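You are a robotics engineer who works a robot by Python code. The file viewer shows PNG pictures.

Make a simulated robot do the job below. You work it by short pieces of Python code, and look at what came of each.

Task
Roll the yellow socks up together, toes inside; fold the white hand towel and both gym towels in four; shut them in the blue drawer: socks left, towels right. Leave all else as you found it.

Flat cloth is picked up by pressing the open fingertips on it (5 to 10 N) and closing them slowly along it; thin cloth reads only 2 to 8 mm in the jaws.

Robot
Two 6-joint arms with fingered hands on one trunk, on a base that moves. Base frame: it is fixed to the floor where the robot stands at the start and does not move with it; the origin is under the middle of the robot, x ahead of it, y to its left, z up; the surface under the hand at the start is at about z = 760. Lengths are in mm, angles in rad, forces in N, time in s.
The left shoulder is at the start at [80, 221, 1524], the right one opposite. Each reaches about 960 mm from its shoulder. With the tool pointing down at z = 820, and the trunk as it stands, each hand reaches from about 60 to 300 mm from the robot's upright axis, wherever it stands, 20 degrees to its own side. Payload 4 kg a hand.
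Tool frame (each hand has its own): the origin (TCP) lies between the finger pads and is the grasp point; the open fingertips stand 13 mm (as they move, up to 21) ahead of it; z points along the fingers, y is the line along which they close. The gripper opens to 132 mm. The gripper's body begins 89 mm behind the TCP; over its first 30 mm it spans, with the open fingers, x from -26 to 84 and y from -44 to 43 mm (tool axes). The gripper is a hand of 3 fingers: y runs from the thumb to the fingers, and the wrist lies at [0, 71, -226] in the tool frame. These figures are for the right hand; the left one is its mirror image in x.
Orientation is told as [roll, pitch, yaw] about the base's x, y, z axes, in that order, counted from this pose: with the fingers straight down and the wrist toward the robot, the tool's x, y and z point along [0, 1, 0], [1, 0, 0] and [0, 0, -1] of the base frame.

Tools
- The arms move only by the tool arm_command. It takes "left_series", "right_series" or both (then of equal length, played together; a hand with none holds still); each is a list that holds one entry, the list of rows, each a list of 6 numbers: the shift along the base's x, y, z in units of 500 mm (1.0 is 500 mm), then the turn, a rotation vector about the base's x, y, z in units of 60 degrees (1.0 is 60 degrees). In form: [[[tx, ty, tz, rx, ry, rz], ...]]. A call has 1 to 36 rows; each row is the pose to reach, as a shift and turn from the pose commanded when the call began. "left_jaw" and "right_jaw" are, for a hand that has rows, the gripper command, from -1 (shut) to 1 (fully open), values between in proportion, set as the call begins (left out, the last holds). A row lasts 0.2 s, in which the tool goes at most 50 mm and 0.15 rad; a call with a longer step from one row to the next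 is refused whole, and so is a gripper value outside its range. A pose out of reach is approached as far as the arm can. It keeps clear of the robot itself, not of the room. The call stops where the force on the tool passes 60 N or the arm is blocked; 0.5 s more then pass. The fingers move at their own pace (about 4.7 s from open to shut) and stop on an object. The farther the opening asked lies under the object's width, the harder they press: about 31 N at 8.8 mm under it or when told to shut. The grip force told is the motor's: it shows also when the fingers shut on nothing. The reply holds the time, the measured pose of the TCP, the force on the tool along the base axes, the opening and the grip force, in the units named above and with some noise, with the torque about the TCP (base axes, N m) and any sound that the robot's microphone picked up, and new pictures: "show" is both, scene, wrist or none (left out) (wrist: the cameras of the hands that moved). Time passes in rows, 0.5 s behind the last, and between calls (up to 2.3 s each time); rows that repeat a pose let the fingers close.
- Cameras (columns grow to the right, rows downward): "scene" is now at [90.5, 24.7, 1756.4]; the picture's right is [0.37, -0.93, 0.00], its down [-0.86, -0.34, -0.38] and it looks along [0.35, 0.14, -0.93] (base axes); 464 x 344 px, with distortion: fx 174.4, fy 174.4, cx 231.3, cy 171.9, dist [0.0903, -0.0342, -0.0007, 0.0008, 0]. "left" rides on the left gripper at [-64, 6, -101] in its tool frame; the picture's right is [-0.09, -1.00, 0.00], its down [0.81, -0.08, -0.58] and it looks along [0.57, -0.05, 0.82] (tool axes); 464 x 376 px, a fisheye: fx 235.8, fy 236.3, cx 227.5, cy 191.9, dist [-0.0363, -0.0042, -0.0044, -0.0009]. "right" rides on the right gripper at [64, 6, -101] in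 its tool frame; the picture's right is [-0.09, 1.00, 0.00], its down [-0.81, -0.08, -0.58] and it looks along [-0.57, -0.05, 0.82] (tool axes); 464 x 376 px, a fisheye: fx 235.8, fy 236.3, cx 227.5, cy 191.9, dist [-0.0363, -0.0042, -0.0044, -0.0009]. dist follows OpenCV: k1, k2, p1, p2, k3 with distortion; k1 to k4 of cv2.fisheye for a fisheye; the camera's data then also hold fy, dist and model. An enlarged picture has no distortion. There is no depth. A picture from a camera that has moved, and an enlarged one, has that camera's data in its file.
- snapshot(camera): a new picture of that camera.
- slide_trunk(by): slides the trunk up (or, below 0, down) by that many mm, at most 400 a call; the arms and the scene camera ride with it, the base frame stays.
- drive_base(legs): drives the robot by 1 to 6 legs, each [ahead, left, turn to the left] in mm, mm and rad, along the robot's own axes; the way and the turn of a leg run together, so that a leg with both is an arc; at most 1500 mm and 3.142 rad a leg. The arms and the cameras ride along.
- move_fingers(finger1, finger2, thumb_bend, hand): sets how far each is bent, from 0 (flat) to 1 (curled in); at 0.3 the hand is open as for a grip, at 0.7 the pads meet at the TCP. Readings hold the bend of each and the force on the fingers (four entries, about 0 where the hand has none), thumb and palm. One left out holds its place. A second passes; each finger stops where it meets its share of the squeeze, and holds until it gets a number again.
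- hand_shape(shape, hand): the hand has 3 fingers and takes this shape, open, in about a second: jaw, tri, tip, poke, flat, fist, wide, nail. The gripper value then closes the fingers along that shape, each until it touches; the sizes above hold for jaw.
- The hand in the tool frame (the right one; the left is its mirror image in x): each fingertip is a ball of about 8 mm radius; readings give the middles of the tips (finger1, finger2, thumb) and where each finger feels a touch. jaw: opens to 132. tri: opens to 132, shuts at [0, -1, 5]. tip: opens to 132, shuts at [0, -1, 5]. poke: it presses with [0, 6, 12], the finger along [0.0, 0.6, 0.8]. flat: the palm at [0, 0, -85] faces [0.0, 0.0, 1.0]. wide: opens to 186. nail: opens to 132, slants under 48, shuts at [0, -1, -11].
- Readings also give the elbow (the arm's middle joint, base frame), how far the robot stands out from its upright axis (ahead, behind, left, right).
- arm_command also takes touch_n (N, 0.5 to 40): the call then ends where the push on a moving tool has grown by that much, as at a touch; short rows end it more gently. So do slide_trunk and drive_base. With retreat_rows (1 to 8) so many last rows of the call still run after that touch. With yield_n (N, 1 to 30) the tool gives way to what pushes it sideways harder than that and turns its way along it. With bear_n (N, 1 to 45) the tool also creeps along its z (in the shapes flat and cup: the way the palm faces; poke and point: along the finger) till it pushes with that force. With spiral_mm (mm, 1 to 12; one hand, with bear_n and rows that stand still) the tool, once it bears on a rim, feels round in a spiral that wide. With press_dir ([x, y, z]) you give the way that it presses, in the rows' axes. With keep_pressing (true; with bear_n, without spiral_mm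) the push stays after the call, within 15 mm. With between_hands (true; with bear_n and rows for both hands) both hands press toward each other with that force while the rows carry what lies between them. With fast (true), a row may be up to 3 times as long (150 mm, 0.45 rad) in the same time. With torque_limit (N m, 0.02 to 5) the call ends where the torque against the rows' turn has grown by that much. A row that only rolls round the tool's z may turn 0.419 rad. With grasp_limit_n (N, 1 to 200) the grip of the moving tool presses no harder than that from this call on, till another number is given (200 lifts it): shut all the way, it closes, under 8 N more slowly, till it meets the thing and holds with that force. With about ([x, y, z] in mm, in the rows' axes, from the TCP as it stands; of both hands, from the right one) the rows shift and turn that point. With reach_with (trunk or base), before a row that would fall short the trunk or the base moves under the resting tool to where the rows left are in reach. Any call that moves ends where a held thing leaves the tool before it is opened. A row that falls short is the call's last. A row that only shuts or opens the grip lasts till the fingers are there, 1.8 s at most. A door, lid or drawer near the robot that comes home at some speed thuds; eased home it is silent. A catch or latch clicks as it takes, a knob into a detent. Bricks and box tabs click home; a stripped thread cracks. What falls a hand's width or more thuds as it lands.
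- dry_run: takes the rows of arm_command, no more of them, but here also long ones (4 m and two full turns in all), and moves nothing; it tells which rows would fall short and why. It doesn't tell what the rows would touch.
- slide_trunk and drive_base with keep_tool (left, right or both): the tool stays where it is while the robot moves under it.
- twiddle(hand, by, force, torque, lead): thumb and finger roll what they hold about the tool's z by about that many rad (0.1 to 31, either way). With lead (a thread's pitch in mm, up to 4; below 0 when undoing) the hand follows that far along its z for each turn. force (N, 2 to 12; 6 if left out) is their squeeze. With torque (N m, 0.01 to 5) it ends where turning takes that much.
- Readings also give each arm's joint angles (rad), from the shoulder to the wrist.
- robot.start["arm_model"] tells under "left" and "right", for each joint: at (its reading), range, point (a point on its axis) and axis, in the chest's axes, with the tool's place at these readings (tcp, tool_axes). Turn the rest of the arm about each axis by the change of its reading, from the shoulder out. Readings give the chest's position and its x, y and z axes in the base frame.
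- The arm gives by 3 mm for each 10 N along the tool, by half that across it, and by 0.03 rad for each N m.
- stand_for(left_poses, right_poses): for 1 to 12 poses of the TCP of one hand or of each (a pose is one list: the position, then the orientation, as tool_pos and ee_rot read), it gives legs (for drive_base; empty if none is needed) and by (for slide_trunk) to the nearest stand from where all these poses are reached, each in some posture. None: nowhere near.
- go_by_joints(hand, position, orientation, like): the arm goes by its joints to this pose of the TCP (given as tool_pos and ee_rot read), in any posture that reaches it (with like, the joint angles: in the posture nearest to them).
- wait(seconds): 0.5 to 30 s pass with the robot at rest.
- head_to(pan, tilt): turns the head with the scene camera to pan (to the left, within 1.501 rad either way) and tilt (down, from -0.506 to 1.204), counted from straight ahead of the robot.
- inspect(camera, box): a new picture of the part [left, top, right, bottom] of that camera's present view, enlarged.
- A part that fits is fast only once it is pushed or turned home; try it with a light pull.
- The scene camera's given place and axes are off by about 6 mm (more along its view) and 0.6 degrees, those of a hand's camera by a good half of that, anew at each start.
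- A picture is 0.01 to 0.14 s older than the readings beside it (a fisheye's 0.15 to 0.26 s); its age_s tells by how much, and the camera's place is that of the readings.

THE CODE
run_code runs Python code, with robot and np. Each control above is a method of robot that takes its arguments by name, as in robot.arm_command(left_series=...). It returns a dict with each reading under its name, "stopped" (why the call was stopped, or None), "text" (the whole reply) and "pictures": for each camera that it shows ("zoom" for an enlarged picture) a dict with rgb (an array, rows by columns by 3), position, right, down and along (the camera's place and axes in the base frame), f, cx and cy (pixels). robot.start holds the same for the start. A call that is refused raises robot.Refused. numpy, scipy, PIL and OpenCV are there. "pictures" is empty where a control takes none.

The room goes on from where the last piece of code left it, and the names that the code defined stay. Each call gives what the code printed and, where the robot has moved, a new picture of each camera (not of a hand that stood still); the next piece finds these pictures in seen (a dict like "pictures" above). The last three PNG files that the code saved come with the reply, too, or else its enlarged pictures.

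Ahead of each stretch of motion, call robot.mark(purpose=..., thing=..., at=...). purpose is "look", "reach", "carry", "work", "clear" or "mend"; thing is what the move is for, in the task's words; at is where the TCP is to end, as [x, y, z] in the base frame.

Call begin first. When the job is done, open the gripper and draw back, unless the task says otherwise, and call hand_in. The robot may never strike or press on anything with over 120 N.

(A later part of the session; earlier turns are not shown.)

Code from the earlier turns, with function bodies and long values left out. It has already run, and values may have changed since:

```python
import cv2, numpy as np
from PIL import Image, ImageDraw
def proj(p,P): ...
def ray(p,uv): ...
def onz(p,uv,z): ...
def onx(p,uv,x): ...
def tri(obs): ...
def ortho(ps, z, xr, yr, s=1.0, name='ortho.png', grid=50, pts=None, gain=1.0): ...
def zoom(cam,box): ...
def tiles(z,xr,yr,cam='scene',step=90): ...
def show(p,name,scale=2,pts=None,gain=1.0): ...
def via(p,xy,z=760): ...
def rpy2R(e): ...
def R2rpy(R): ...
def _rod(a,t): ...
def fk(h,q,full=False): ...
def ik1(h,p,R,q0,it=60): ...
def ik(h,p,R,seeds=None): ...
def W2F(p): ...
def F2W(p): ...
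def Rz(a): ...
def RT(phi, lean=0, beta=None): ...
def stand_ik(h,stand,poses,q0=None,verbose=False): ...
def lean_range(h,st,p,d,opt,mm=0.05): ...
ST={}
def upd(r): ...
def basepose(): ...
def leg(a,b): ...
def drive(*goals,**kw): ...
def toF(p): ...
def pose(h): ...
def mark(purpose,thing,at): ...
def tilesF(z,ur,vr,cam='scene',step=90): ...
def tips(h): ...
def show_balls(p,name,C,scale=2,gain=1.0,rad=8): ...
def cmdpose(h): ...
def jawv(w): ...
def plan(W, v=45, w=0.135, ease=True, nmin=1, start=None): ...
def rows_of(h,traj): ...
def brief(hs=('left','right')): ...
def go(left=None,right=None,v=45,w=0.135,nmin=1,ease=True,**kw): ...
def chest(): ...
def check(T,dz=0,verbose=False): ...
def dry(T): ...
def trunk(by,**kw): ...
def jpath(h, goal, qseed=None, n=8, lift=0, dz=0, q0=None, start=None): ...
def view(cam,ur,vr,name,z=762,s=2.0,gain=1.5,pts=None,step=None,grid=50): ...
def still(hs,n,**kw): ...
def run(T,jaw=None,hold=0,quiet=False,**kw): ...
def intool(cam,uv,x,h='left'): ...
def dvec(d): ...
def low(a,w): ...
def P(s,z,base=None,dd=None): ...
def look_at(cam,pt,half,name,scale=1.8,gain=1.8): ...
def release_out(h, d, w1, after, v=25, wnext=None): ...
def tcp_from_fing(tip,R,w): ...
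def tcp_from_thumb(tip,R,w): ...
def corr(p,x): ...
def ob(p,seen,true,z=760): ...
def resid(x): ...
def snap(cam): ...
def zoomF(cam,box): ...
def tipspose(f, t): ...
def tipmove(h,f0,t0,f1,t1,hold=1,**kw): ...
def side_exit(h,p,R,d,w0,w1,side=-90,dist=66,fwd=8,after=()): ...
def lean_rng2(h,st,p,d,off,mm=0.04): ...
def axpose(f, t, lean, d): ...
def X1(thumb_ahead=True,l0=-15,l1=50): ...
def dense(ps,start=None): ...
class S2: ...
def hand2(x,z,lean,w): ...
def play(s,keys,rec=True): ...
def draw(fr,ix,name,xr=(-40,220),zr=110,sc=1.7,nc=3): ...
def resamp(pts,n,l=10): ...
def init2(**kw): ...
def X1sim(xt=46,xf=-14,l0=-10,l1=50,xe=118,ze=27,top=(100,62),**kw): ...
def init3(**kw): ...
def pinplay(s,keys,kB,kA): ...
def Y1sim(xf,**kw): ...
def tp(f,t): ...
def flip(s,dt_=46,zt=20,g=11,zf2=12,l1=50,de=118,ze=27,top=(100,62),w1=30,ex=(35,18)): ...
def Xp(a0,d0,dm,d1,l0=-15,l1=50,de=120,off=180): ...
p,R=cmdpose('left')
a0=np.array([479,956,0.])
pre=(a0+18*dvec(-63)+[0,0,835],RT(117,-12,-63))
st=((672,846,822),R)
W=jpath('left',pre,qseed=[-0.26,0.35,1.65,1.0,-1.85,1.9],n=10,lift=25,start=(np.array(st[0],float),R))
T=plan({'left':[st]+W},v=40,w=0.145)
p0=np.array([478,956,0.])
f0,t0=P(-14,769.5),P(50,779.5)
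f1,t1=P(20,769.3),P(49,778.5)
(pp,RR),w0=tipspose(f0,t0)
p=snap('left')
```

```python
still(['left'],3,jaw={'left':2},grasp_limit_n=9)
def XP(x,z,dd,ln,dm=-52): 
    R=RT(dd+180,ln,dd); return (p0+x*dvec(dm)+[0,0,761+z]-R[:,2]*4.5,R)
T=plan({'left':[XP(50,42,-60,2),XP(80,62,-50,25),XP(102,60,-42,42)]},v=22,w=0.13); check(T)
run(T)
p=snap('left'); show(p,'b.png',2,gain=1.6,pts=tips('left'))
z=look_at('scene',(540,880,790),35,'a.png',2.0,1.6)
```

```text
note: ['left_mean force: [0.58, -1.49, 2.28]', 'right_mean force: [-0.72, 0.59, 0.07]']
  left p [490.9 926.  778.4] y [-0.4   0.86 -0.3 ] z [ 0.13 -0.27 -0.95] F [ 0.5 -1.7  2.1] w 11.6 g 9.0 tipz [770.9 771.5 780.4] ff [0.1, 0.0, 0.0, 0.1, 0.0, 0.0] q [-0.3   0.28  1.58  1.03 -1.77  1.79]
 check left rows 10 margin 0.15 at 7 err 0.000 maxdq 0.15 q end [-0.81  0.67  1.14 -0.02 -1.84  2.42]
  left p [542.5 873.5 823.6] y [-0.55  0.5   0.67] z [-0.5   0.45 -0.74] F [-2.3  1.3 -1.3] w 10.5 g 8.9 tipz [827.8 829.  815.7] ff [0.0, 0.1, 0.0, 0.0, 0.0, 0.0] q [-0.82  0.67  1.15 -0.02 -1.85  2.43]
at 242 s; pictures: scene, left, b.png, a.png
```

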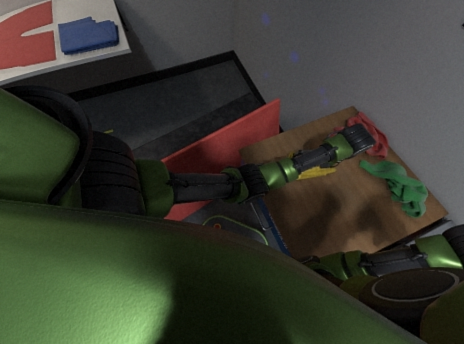

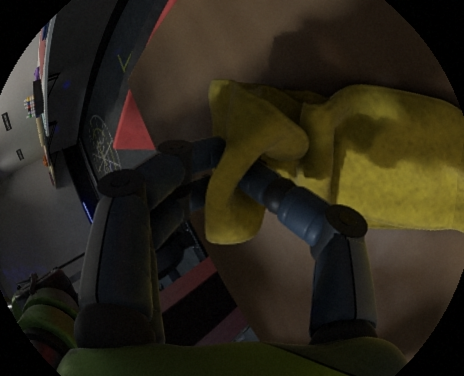

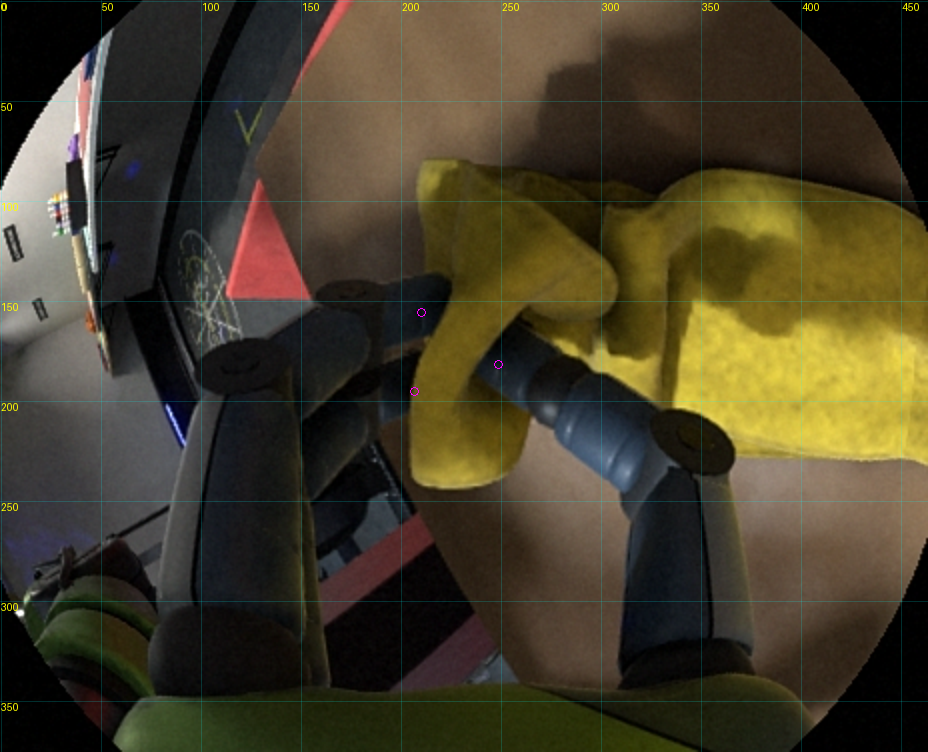

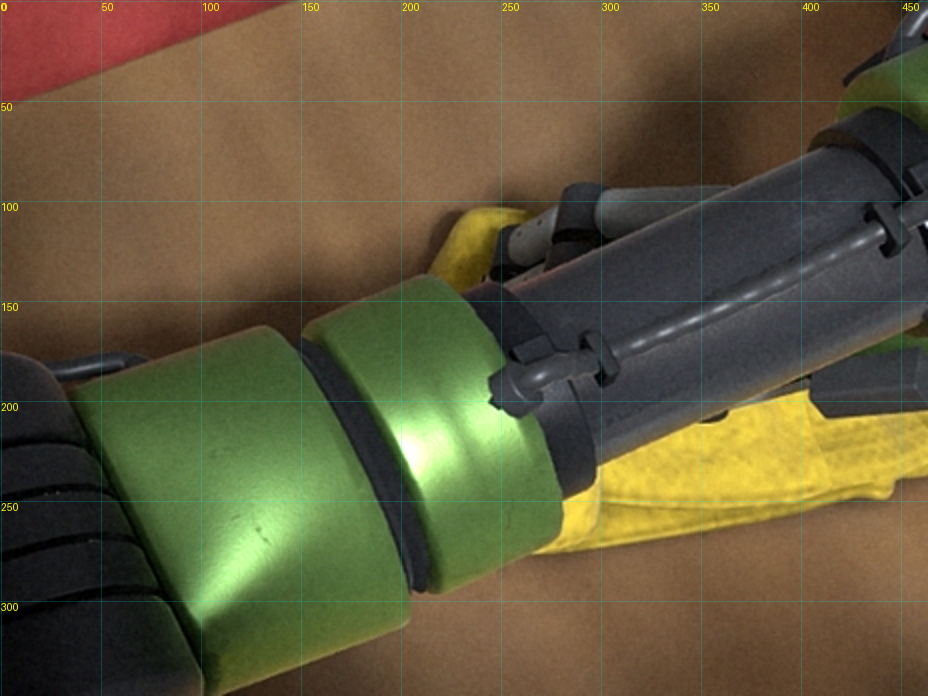

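```python
view('left',(440,760),(740,1000),'c.png',z=768,s=2.8,gain=1.6)
z=look_at('left',(545,875,800),90,'a.png',2.0,2.2)
p=snap('right'); show(p,'b.png',1.5,gain=1.6)
```

```text
at 242 s; pictures: c.png, a.png, b.png
```

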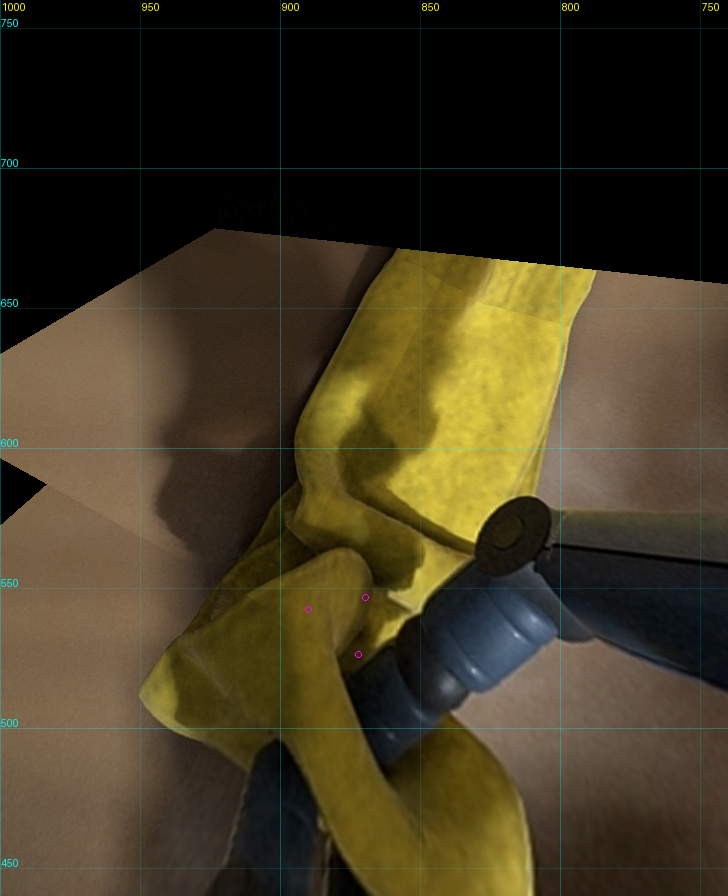

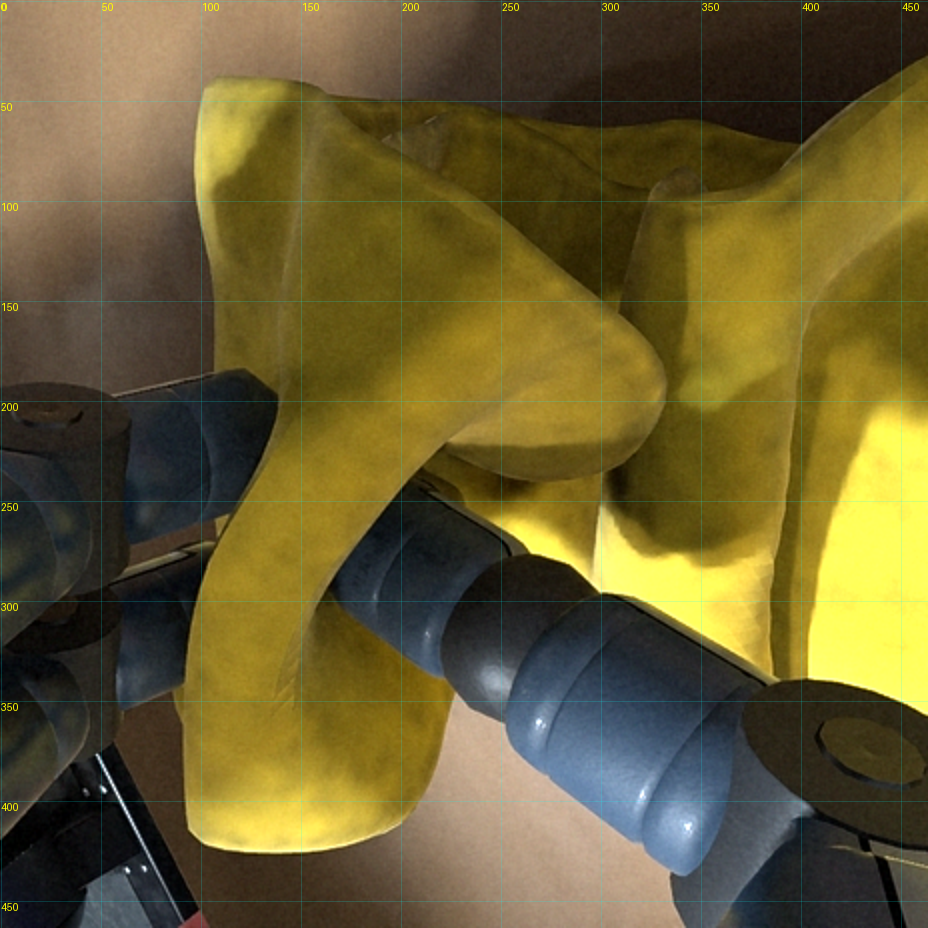

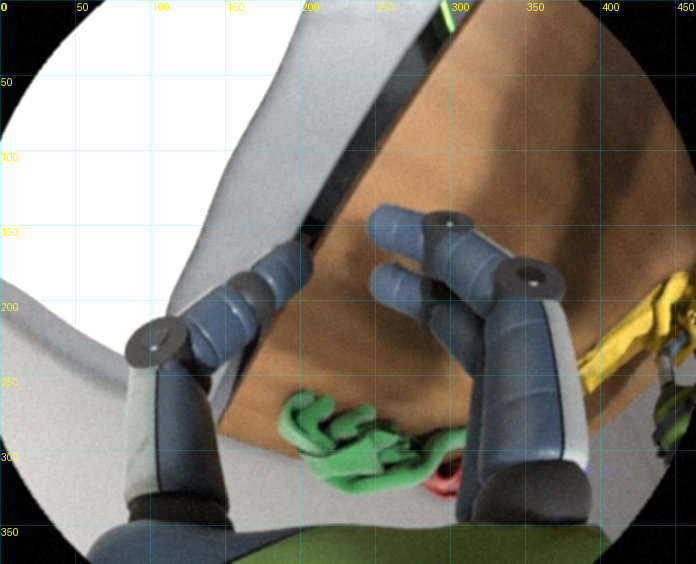

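```python
def side(name,pt=(560,870,790),half=45,gain=1.3):
    p=snap('right'); uv=proj(p,np.array(pt,float)); h,w=p['rgb'].shape[:2]
    x1=min(w,uv[0]+half); z=zoomF('right',[x1-2*half,max(0,uv[1]-half*.8),x1,min(h,uv[1]+half*.8)])
    a=np.clip(z['rgb']*gain,0,255).astype(np.uint8); I=Image.fromarray(a).resize((a.shape[1]*2,a.shape[0]*2),Image.BICUBIC)
    q=proj(z,np.array([pt,np.array(pt)+[0,0,30]],float)); e=q[1]-q[0]
    I.rotate(np.degrees(np.arctan2(e[1],e[0]))+90,Image.BICUBIC).save(name); return z
z=side('a.png')
```

```text
at 242 s; pictures: a.png
```

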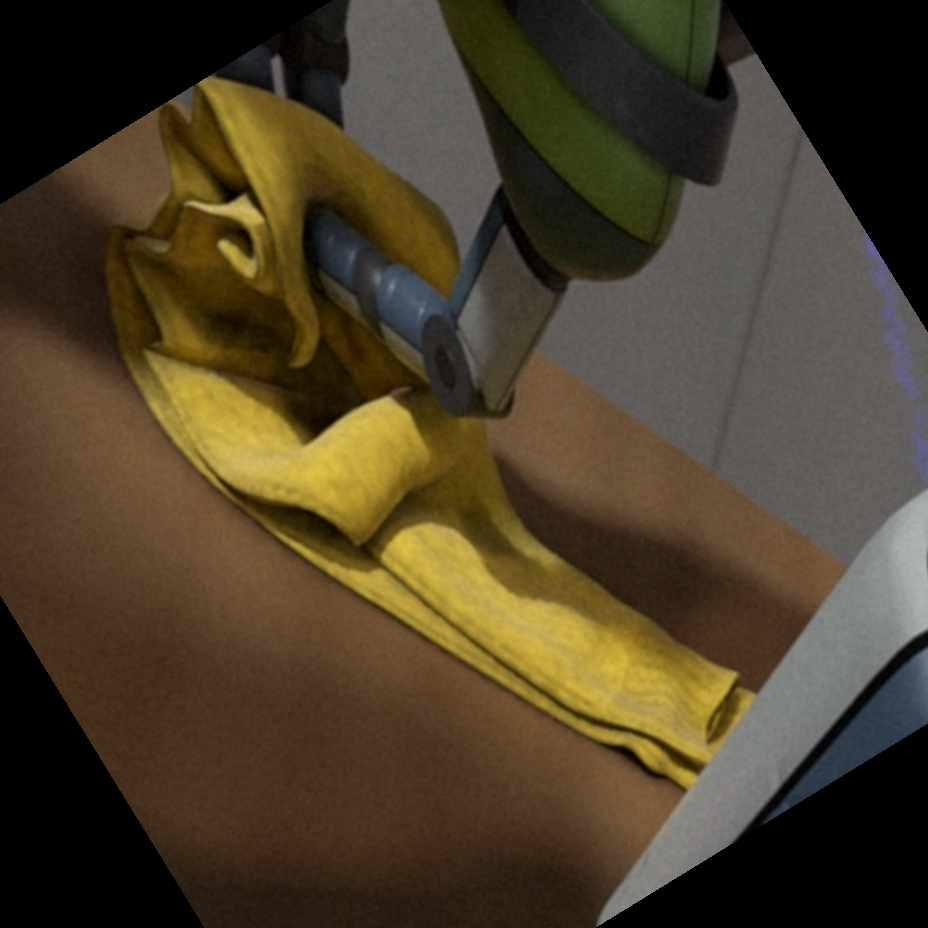

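```python
T=plan({'left':[XP(110,43,-38,50),XP(128,33,-34,55)]},v=14,w=0.1); check(T)
run(T)
z=side('a.png',(560,860,785))
p=snap('left'); show(p,'b.png',2,gain=1.8,pts=tips('left'))
```

```text
check left rows 5 margin 0.04 at 4 err 0.015 maxdq 0.39 q end [-0.86  1.14  0.08 -0.13 -1.44  2.65]
  left p [559.6 853.6 796.5] y [-0.48  0.33  0.82] z [-0.68  0.46 -0.58] F [-2.9  1.4 -0.7] w 10.5 g 9.1 tipz [803.  804.1 787.7] ff [0.0, 0.0, 0.0, 0.1, 0.0, 0.0] q [-0.87  1.06  0.24 -0.13 -1.52  2.64]
at 244 s; pictures: scene, left, a.png, b.png
```

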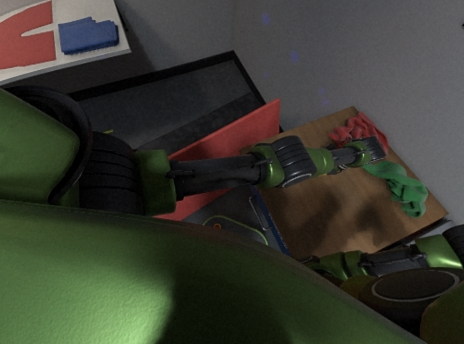

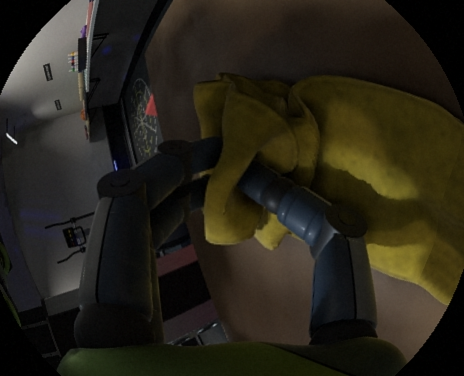

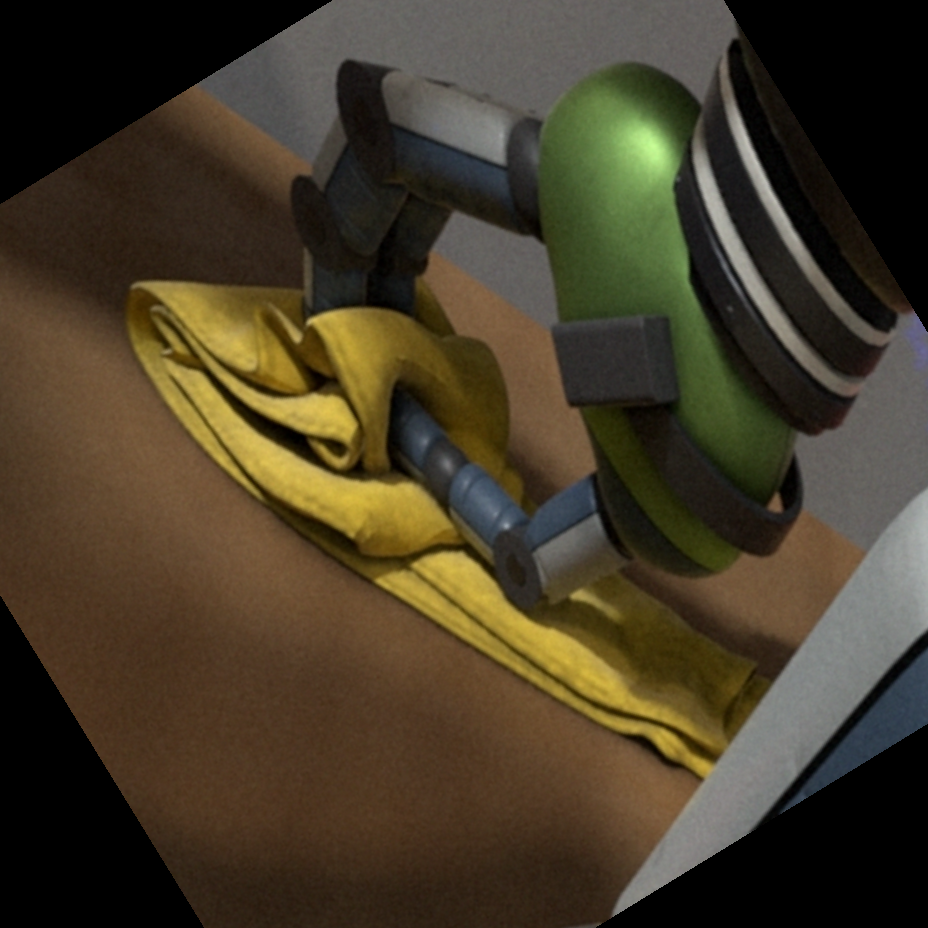

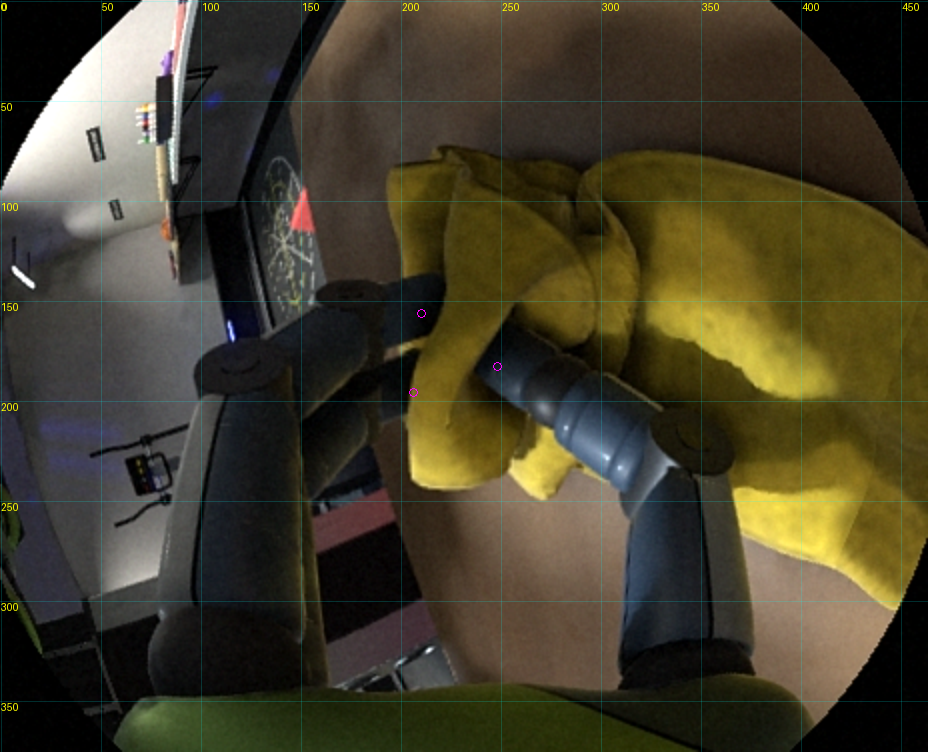

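```python
mark('clear','yellow socks',(575,835,850))
p,R=cmdpose('left'); w0=ST['left_gripper_width']; w1=28; sh=R[:,1]*(w1-w0)/2
run({'left':[(p+sh*(i+1)/4,R) for i in range(4)]},jaw={'left':w1})
z=side('a.png',(560,860,785))
p,R=cmdpose('left'); fw=dvec(-38)
T=plan({'left':[(p+fw*22+[0,0,4],RT(146,48,-34)),(p+fw*42+[0,0,22],RT(146,36,-34)),(p+fw*40+[0,0,55],RT(146,20,-34))]},v=14,w=.1); check(T)
```

```text
left p [554.8 856.7 803.6] y [-0.48  0.33  0.82] z [-0.68  0.46 -0.58] F [-3.5  1.  -0.6] w 30.3 g 0.1 tipz [818.2 818.  781.2] ff [0.1, 0.0, 0.1, 0.0, 0.0, 0.0] q [-0.86  0.95  0.49 -0.13 -1.66  2.62]
 check left rows 8 margin 0.30 at 6 err 0.000 maxdq 0.16 q end [-0.78  0.65  1.35  0.2  -1.71  2.59]
at 245 s; pictures: scene, left, a.png
```

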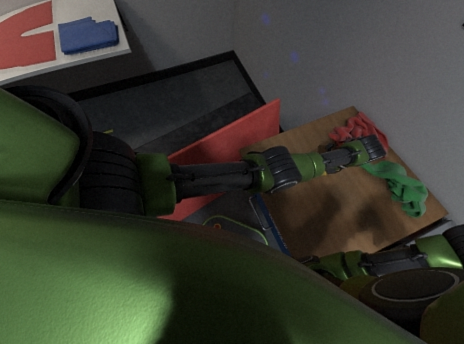

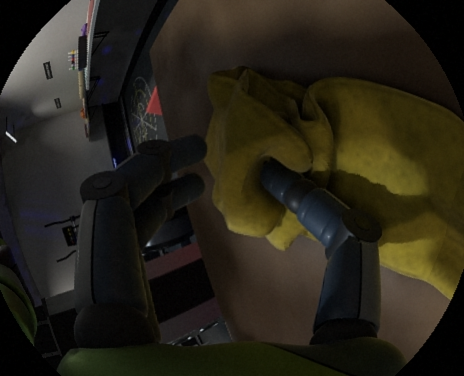

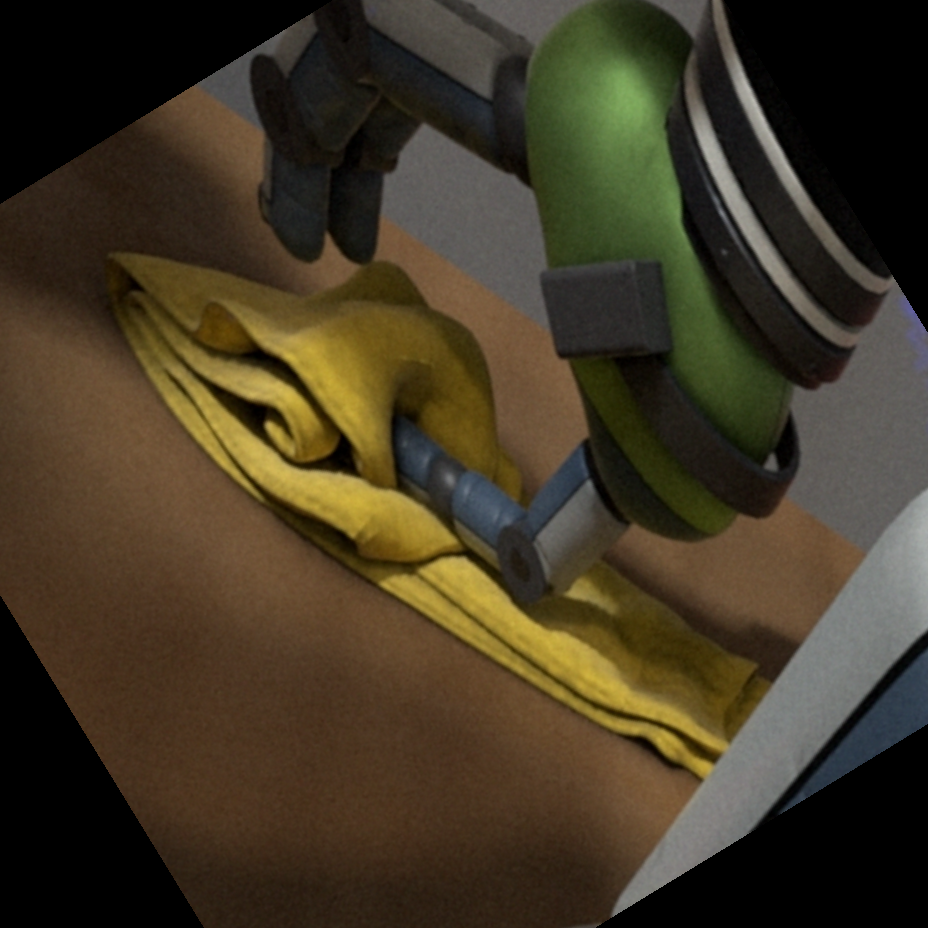

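```python
z=look_at('left',(555,860,780),85,'b.png',2.0,3.0)
view('left',(470,650),(780,960),'c.png',z=778,s=4.5,gain=2.6)
print(np.round(tips('left')))
```

```text
[[548. 876. 818.]
 [534. 857. 818.]
 [564. 850. 781.]]
at 245 s; pictures: b.png, c.png
```

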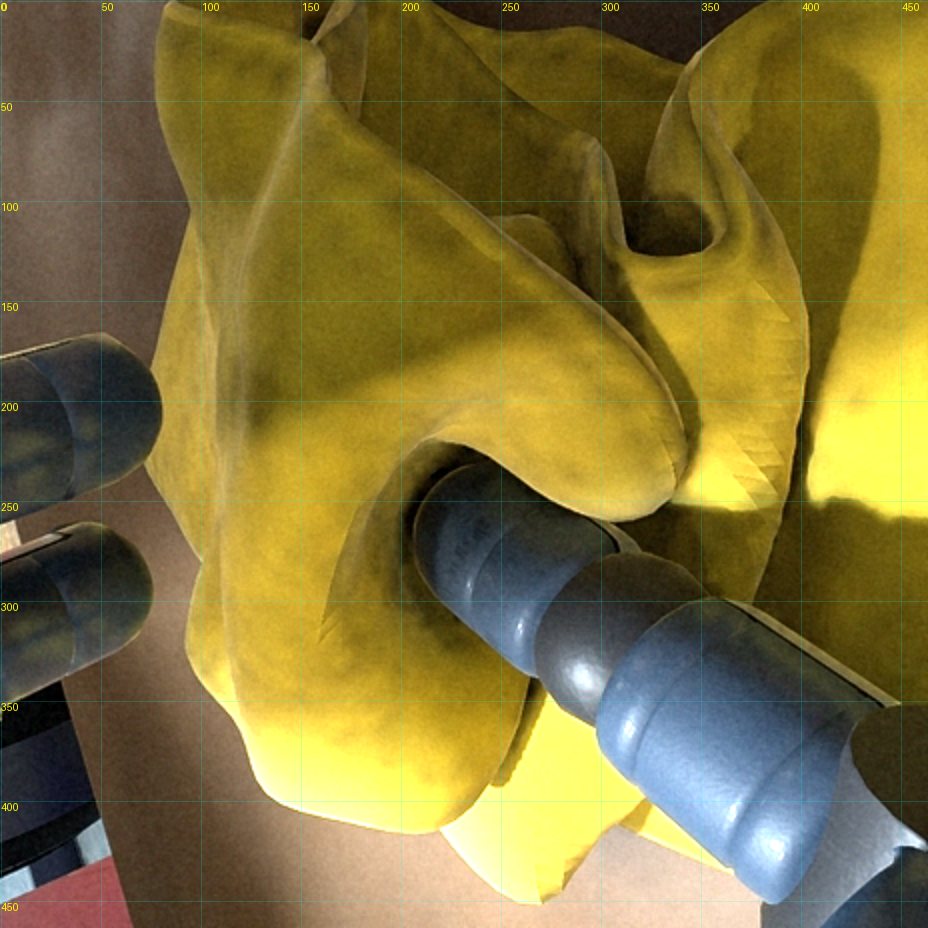

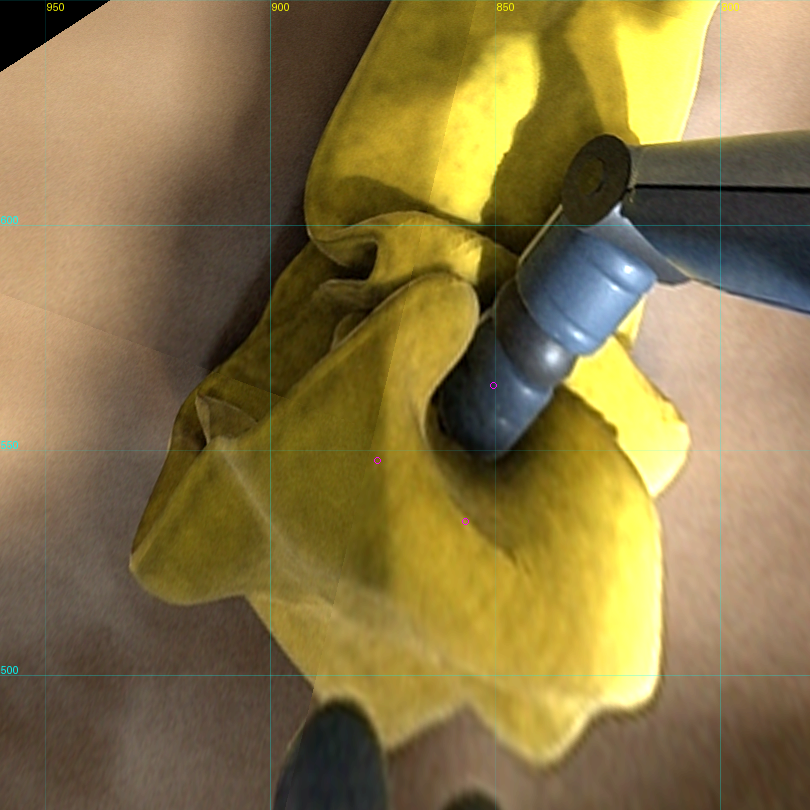

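```python
def sidev(name,pt,dd,half=45,gain=1.4,off=-44,xr=(-90,110),zr=(755,850),sc=4.5,cam='right'):
    # rectify the side picture onto the vertical plane of the sock's near edge
    p=snap(cam); uv=proj(p,np.array(pt,float)); h,w=p['rgb'].shape[:2]
    x1=min(w,max(2*half,uv[0]+half)); z=zoomF(cam,[x1-2*half,max(0,uv[1]-half*.8),x1,min(h,uv[1]+half*.8)])
    o=np.array([pt[0],pt[1],0.])+off*dvec(dd+90)
    xs=np.arange(xr[0],xr[1],1/sc); zs=np.arange(zr[1],zr[0],-1/sc); X,Z=np.meshgrid(xs,zs)
    Pw=o+X[...,None]*dvec(dd)+Z[...,None]*np.array([0,0,1.]); q=proj(z,Pw.reshape(-1,3)).reshape(X.shape+(2,)).astype(np.float32)
    a=np.clip(cv2.remap(z['rgb'],q[...,0],q[...,1],cv2.INTER_CUBIC)*gain,0,255).astype(np.uint8); I=Image.fromarray(a); D=ImageDraw.Draw(I,'RGBA')
    for x in range(int(np.ceil(xr[0]/20)*20),xr[1],20): D.line([((x-xr[0])*sc,0),((x-xr[0])*sc,I.height)],fill=(0,255,255,50)); D.text(((x-xr[0])*sc+2,1),str(x),fill=(255,255,0))
    for zz in range(761,zr[1],20): D.line([(0,(zr[1]-zz)*sc),(I.width,(zr[1]-zz)*sc)],fill=(0,255,255,50)); D.text((1,(zr[1]-zz)*sc),str(zz-761),fill=(255,255,0))
    I.save(name); return z
z=sidev('a.png',(555,858,785),-36,xr=(-110,100),zr=(740,850))
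zz=side('b.png',(560,860,785))
```

```text
at 245 s; pictures: a.png, b.png
```

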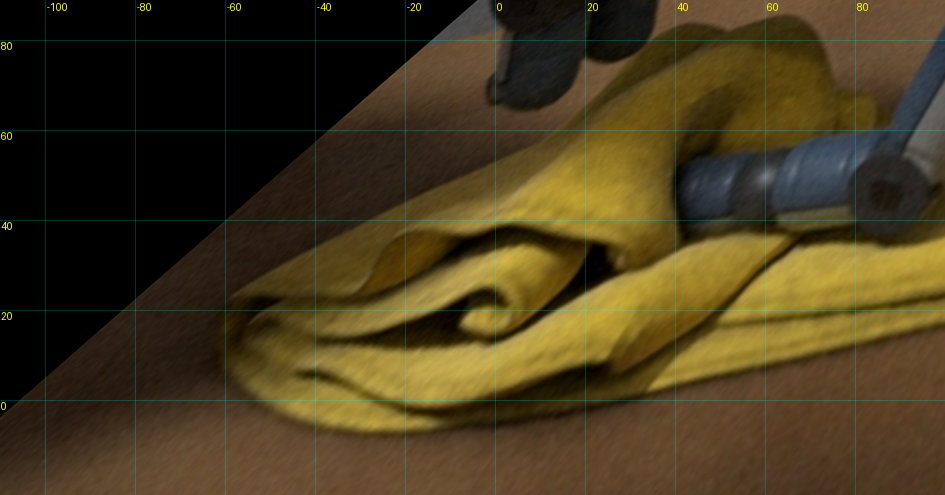

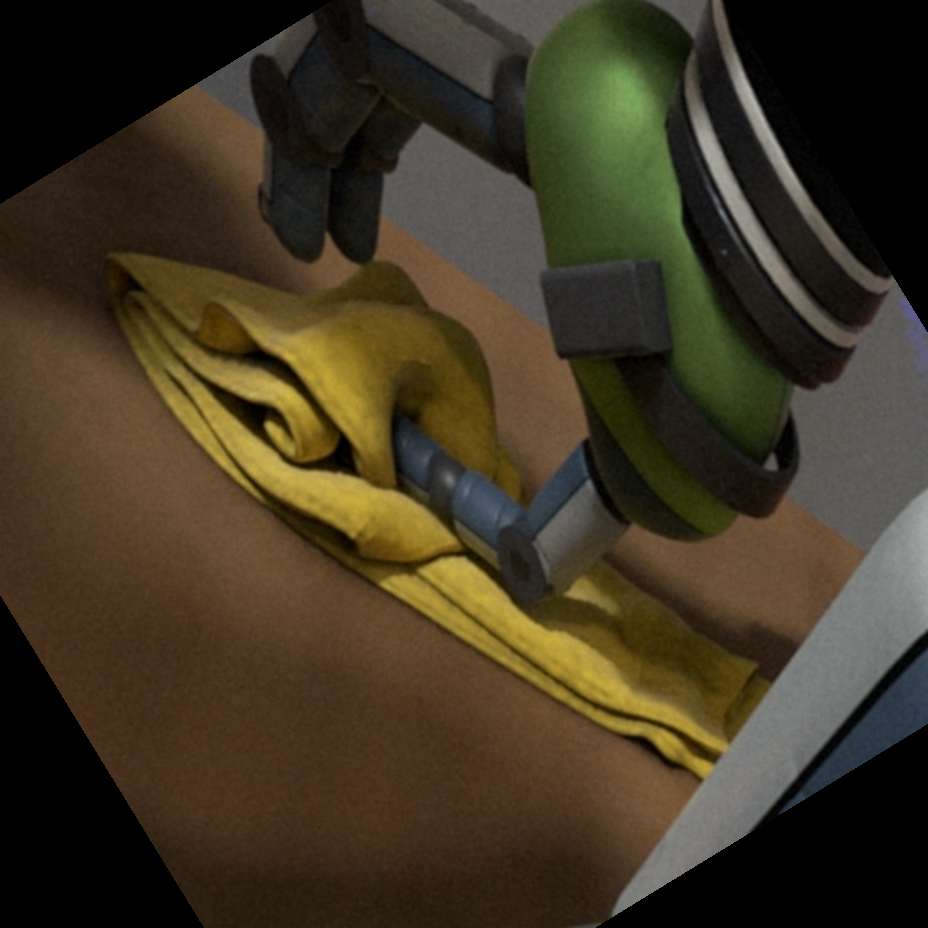

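```python
def thumbpath(h,keys,w0,w1,v=12,w=0.12):
    # keys: (thumb tip, heading, lean); opening runs from w0 to w1 at the fingers' own pace
    p,R=cmdpose(h); t0=p+R@np.array([0,-(w0/2+8),4.5])
    T=plan({h:[(np.array(t,float),RT(dd+180,ln,dd)) for t,dd,ln in keys]},v=v,w=w,start={h:(t0,R)})[h]
    out=[]
    for i,(t,R) in enumerate(T):
        ww=w0+np.sign(w1-w0)*min(abs(w1-w0),5.6*(i+1)); out.append((t-R@np.array([0,-(ww/2+8),4.5]),R))
    return {h:out}
t0=tips('left')[2]; fw=dvec(-36)
T=thumbpath('left',[(t0+fw*16+[0,0,2],-35,44),(t0+fw*30+[0,0,16],-36,24),(t0+fw*28+[0,0,48],-38,-6)],30,76)
check(T); mark('reach','yellow socks (next turn of the roll)',T['left'][-1][0])
run(T,jaw={'left':76})
sidev('a.png',(555,858,785),-36,xr=(-110,100),zr=(740,850))
p=snap('left'); show(p,'b.png',2,gain=1.7,pts=tips('left'))
view('scene',(420,760),(740,1020),'c.png',z=772,s=2.8,gain=1.5)
```

```text
check left rows 10 margin 0.28 at 2 err 0.000 maxdq 0.23 q end [-0.58  0.32  1.74  0.59 -1.49  2.39]
  left p [549.6 862.9 829. ] y [-0.78  0.61 -0.11] z [ 0.09 -0.06 -0.99] F [ 0.1 -1.2 -0.2] w 75.7 g 0.1 tipz [819.5 818.4 829.8] ff [0.0, 0.0, 0.0, 0.0, 0.1, 0.0] q [-0.58  0.32  1.75  0.59 -1.49  2.4 ]
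at 248 s; pictures: scene, left, a.png, b.png, c.png
```

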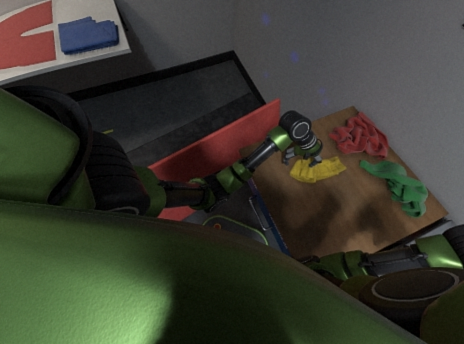

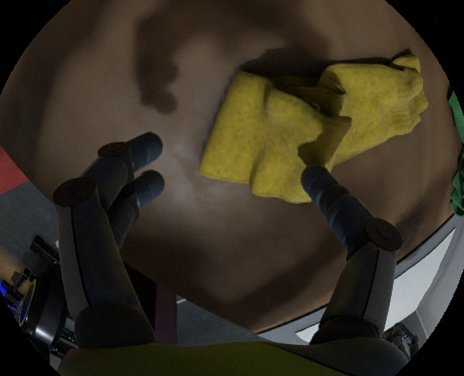

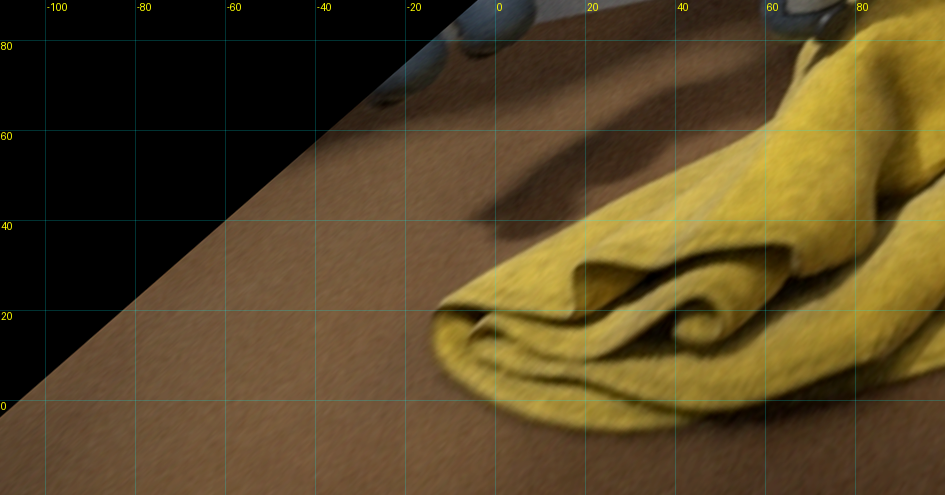

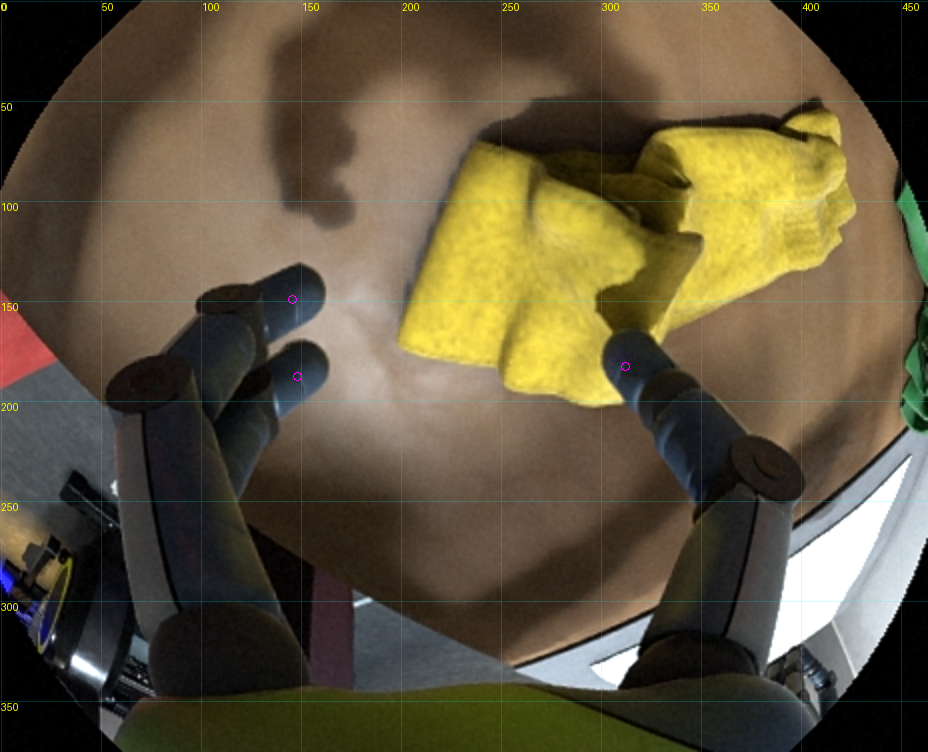

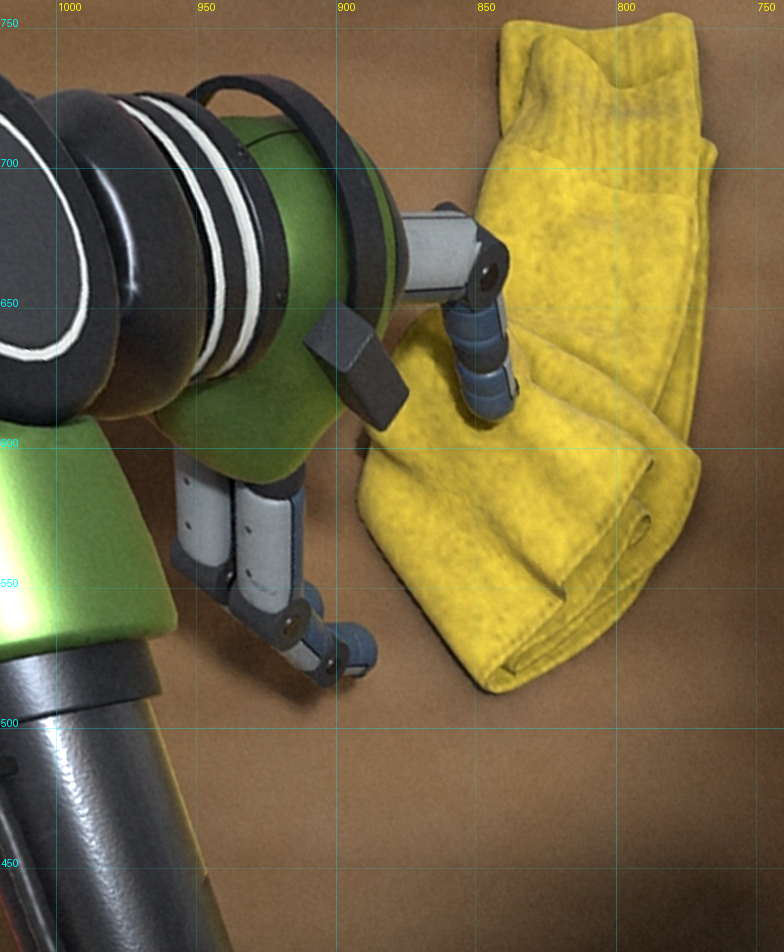

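```python
sidev('a.png',(600,835,785),-36,xr=(-100,110),zr=(740,850),half=50)
z=look_at('left',(600,835,785),70,'b.png',2.0,2.0)
z=look_at('scene',(610,830,785),22,'c.png',2.0,1.6)
```

```text
at 248 s; pictures: a.png, b.png, c.png
```

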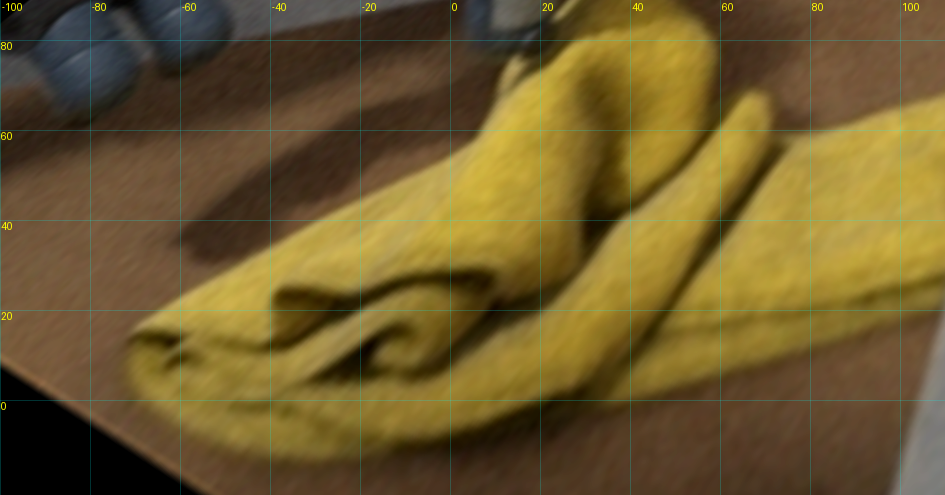

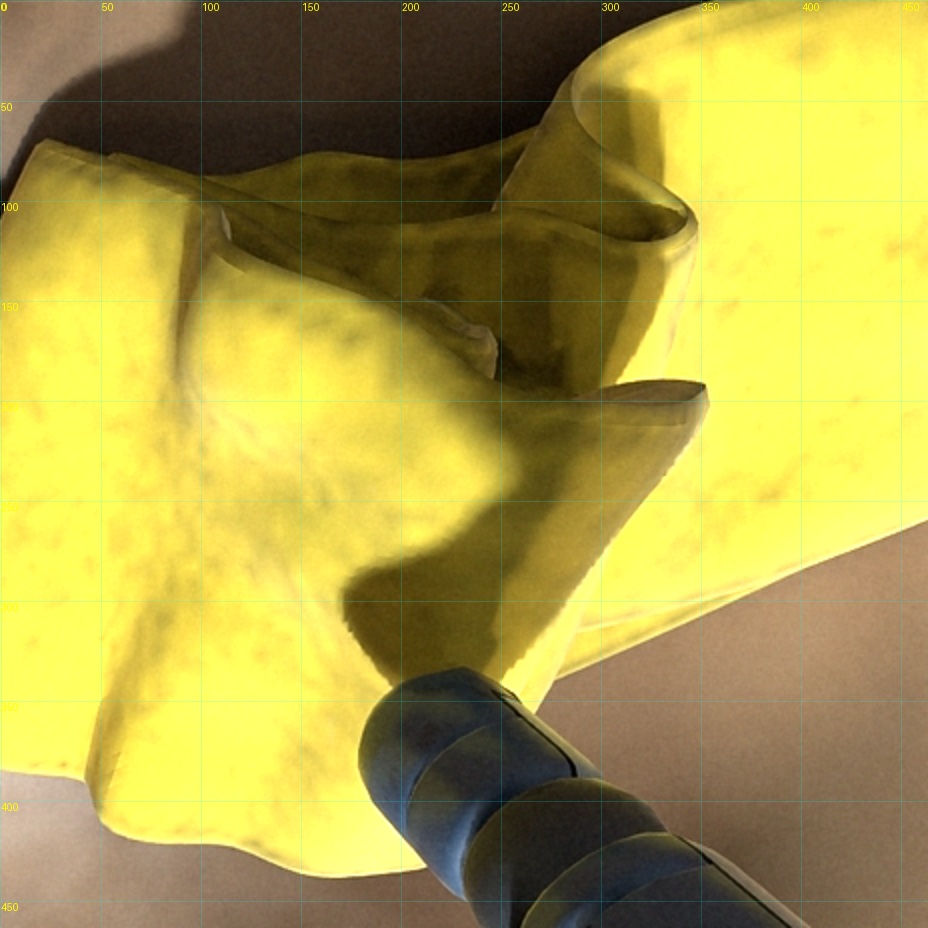

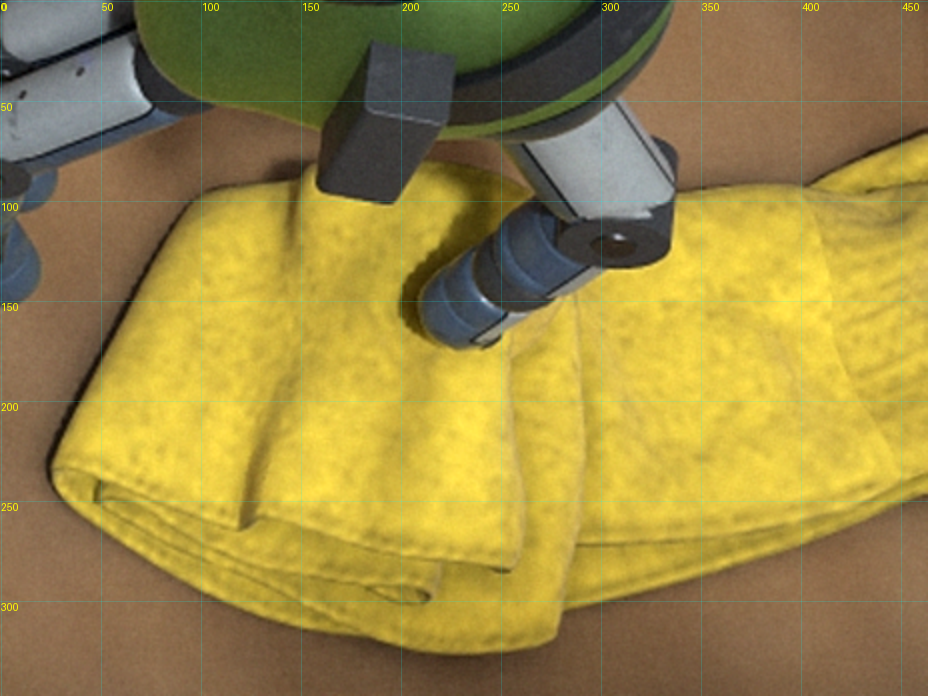

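```python
view('left',(500,700),(750,920),'a.png',z=783,s=4.5,gain=1.4)
view('scene',(500,700),(750,920),'b.png',z=783,s=4.5,gain=1.4)
z=side('c.png',(605,830,785),half=28,gain=1.2)
```

```text
at 248 s; pictures: a.png, b.png, c.png
```

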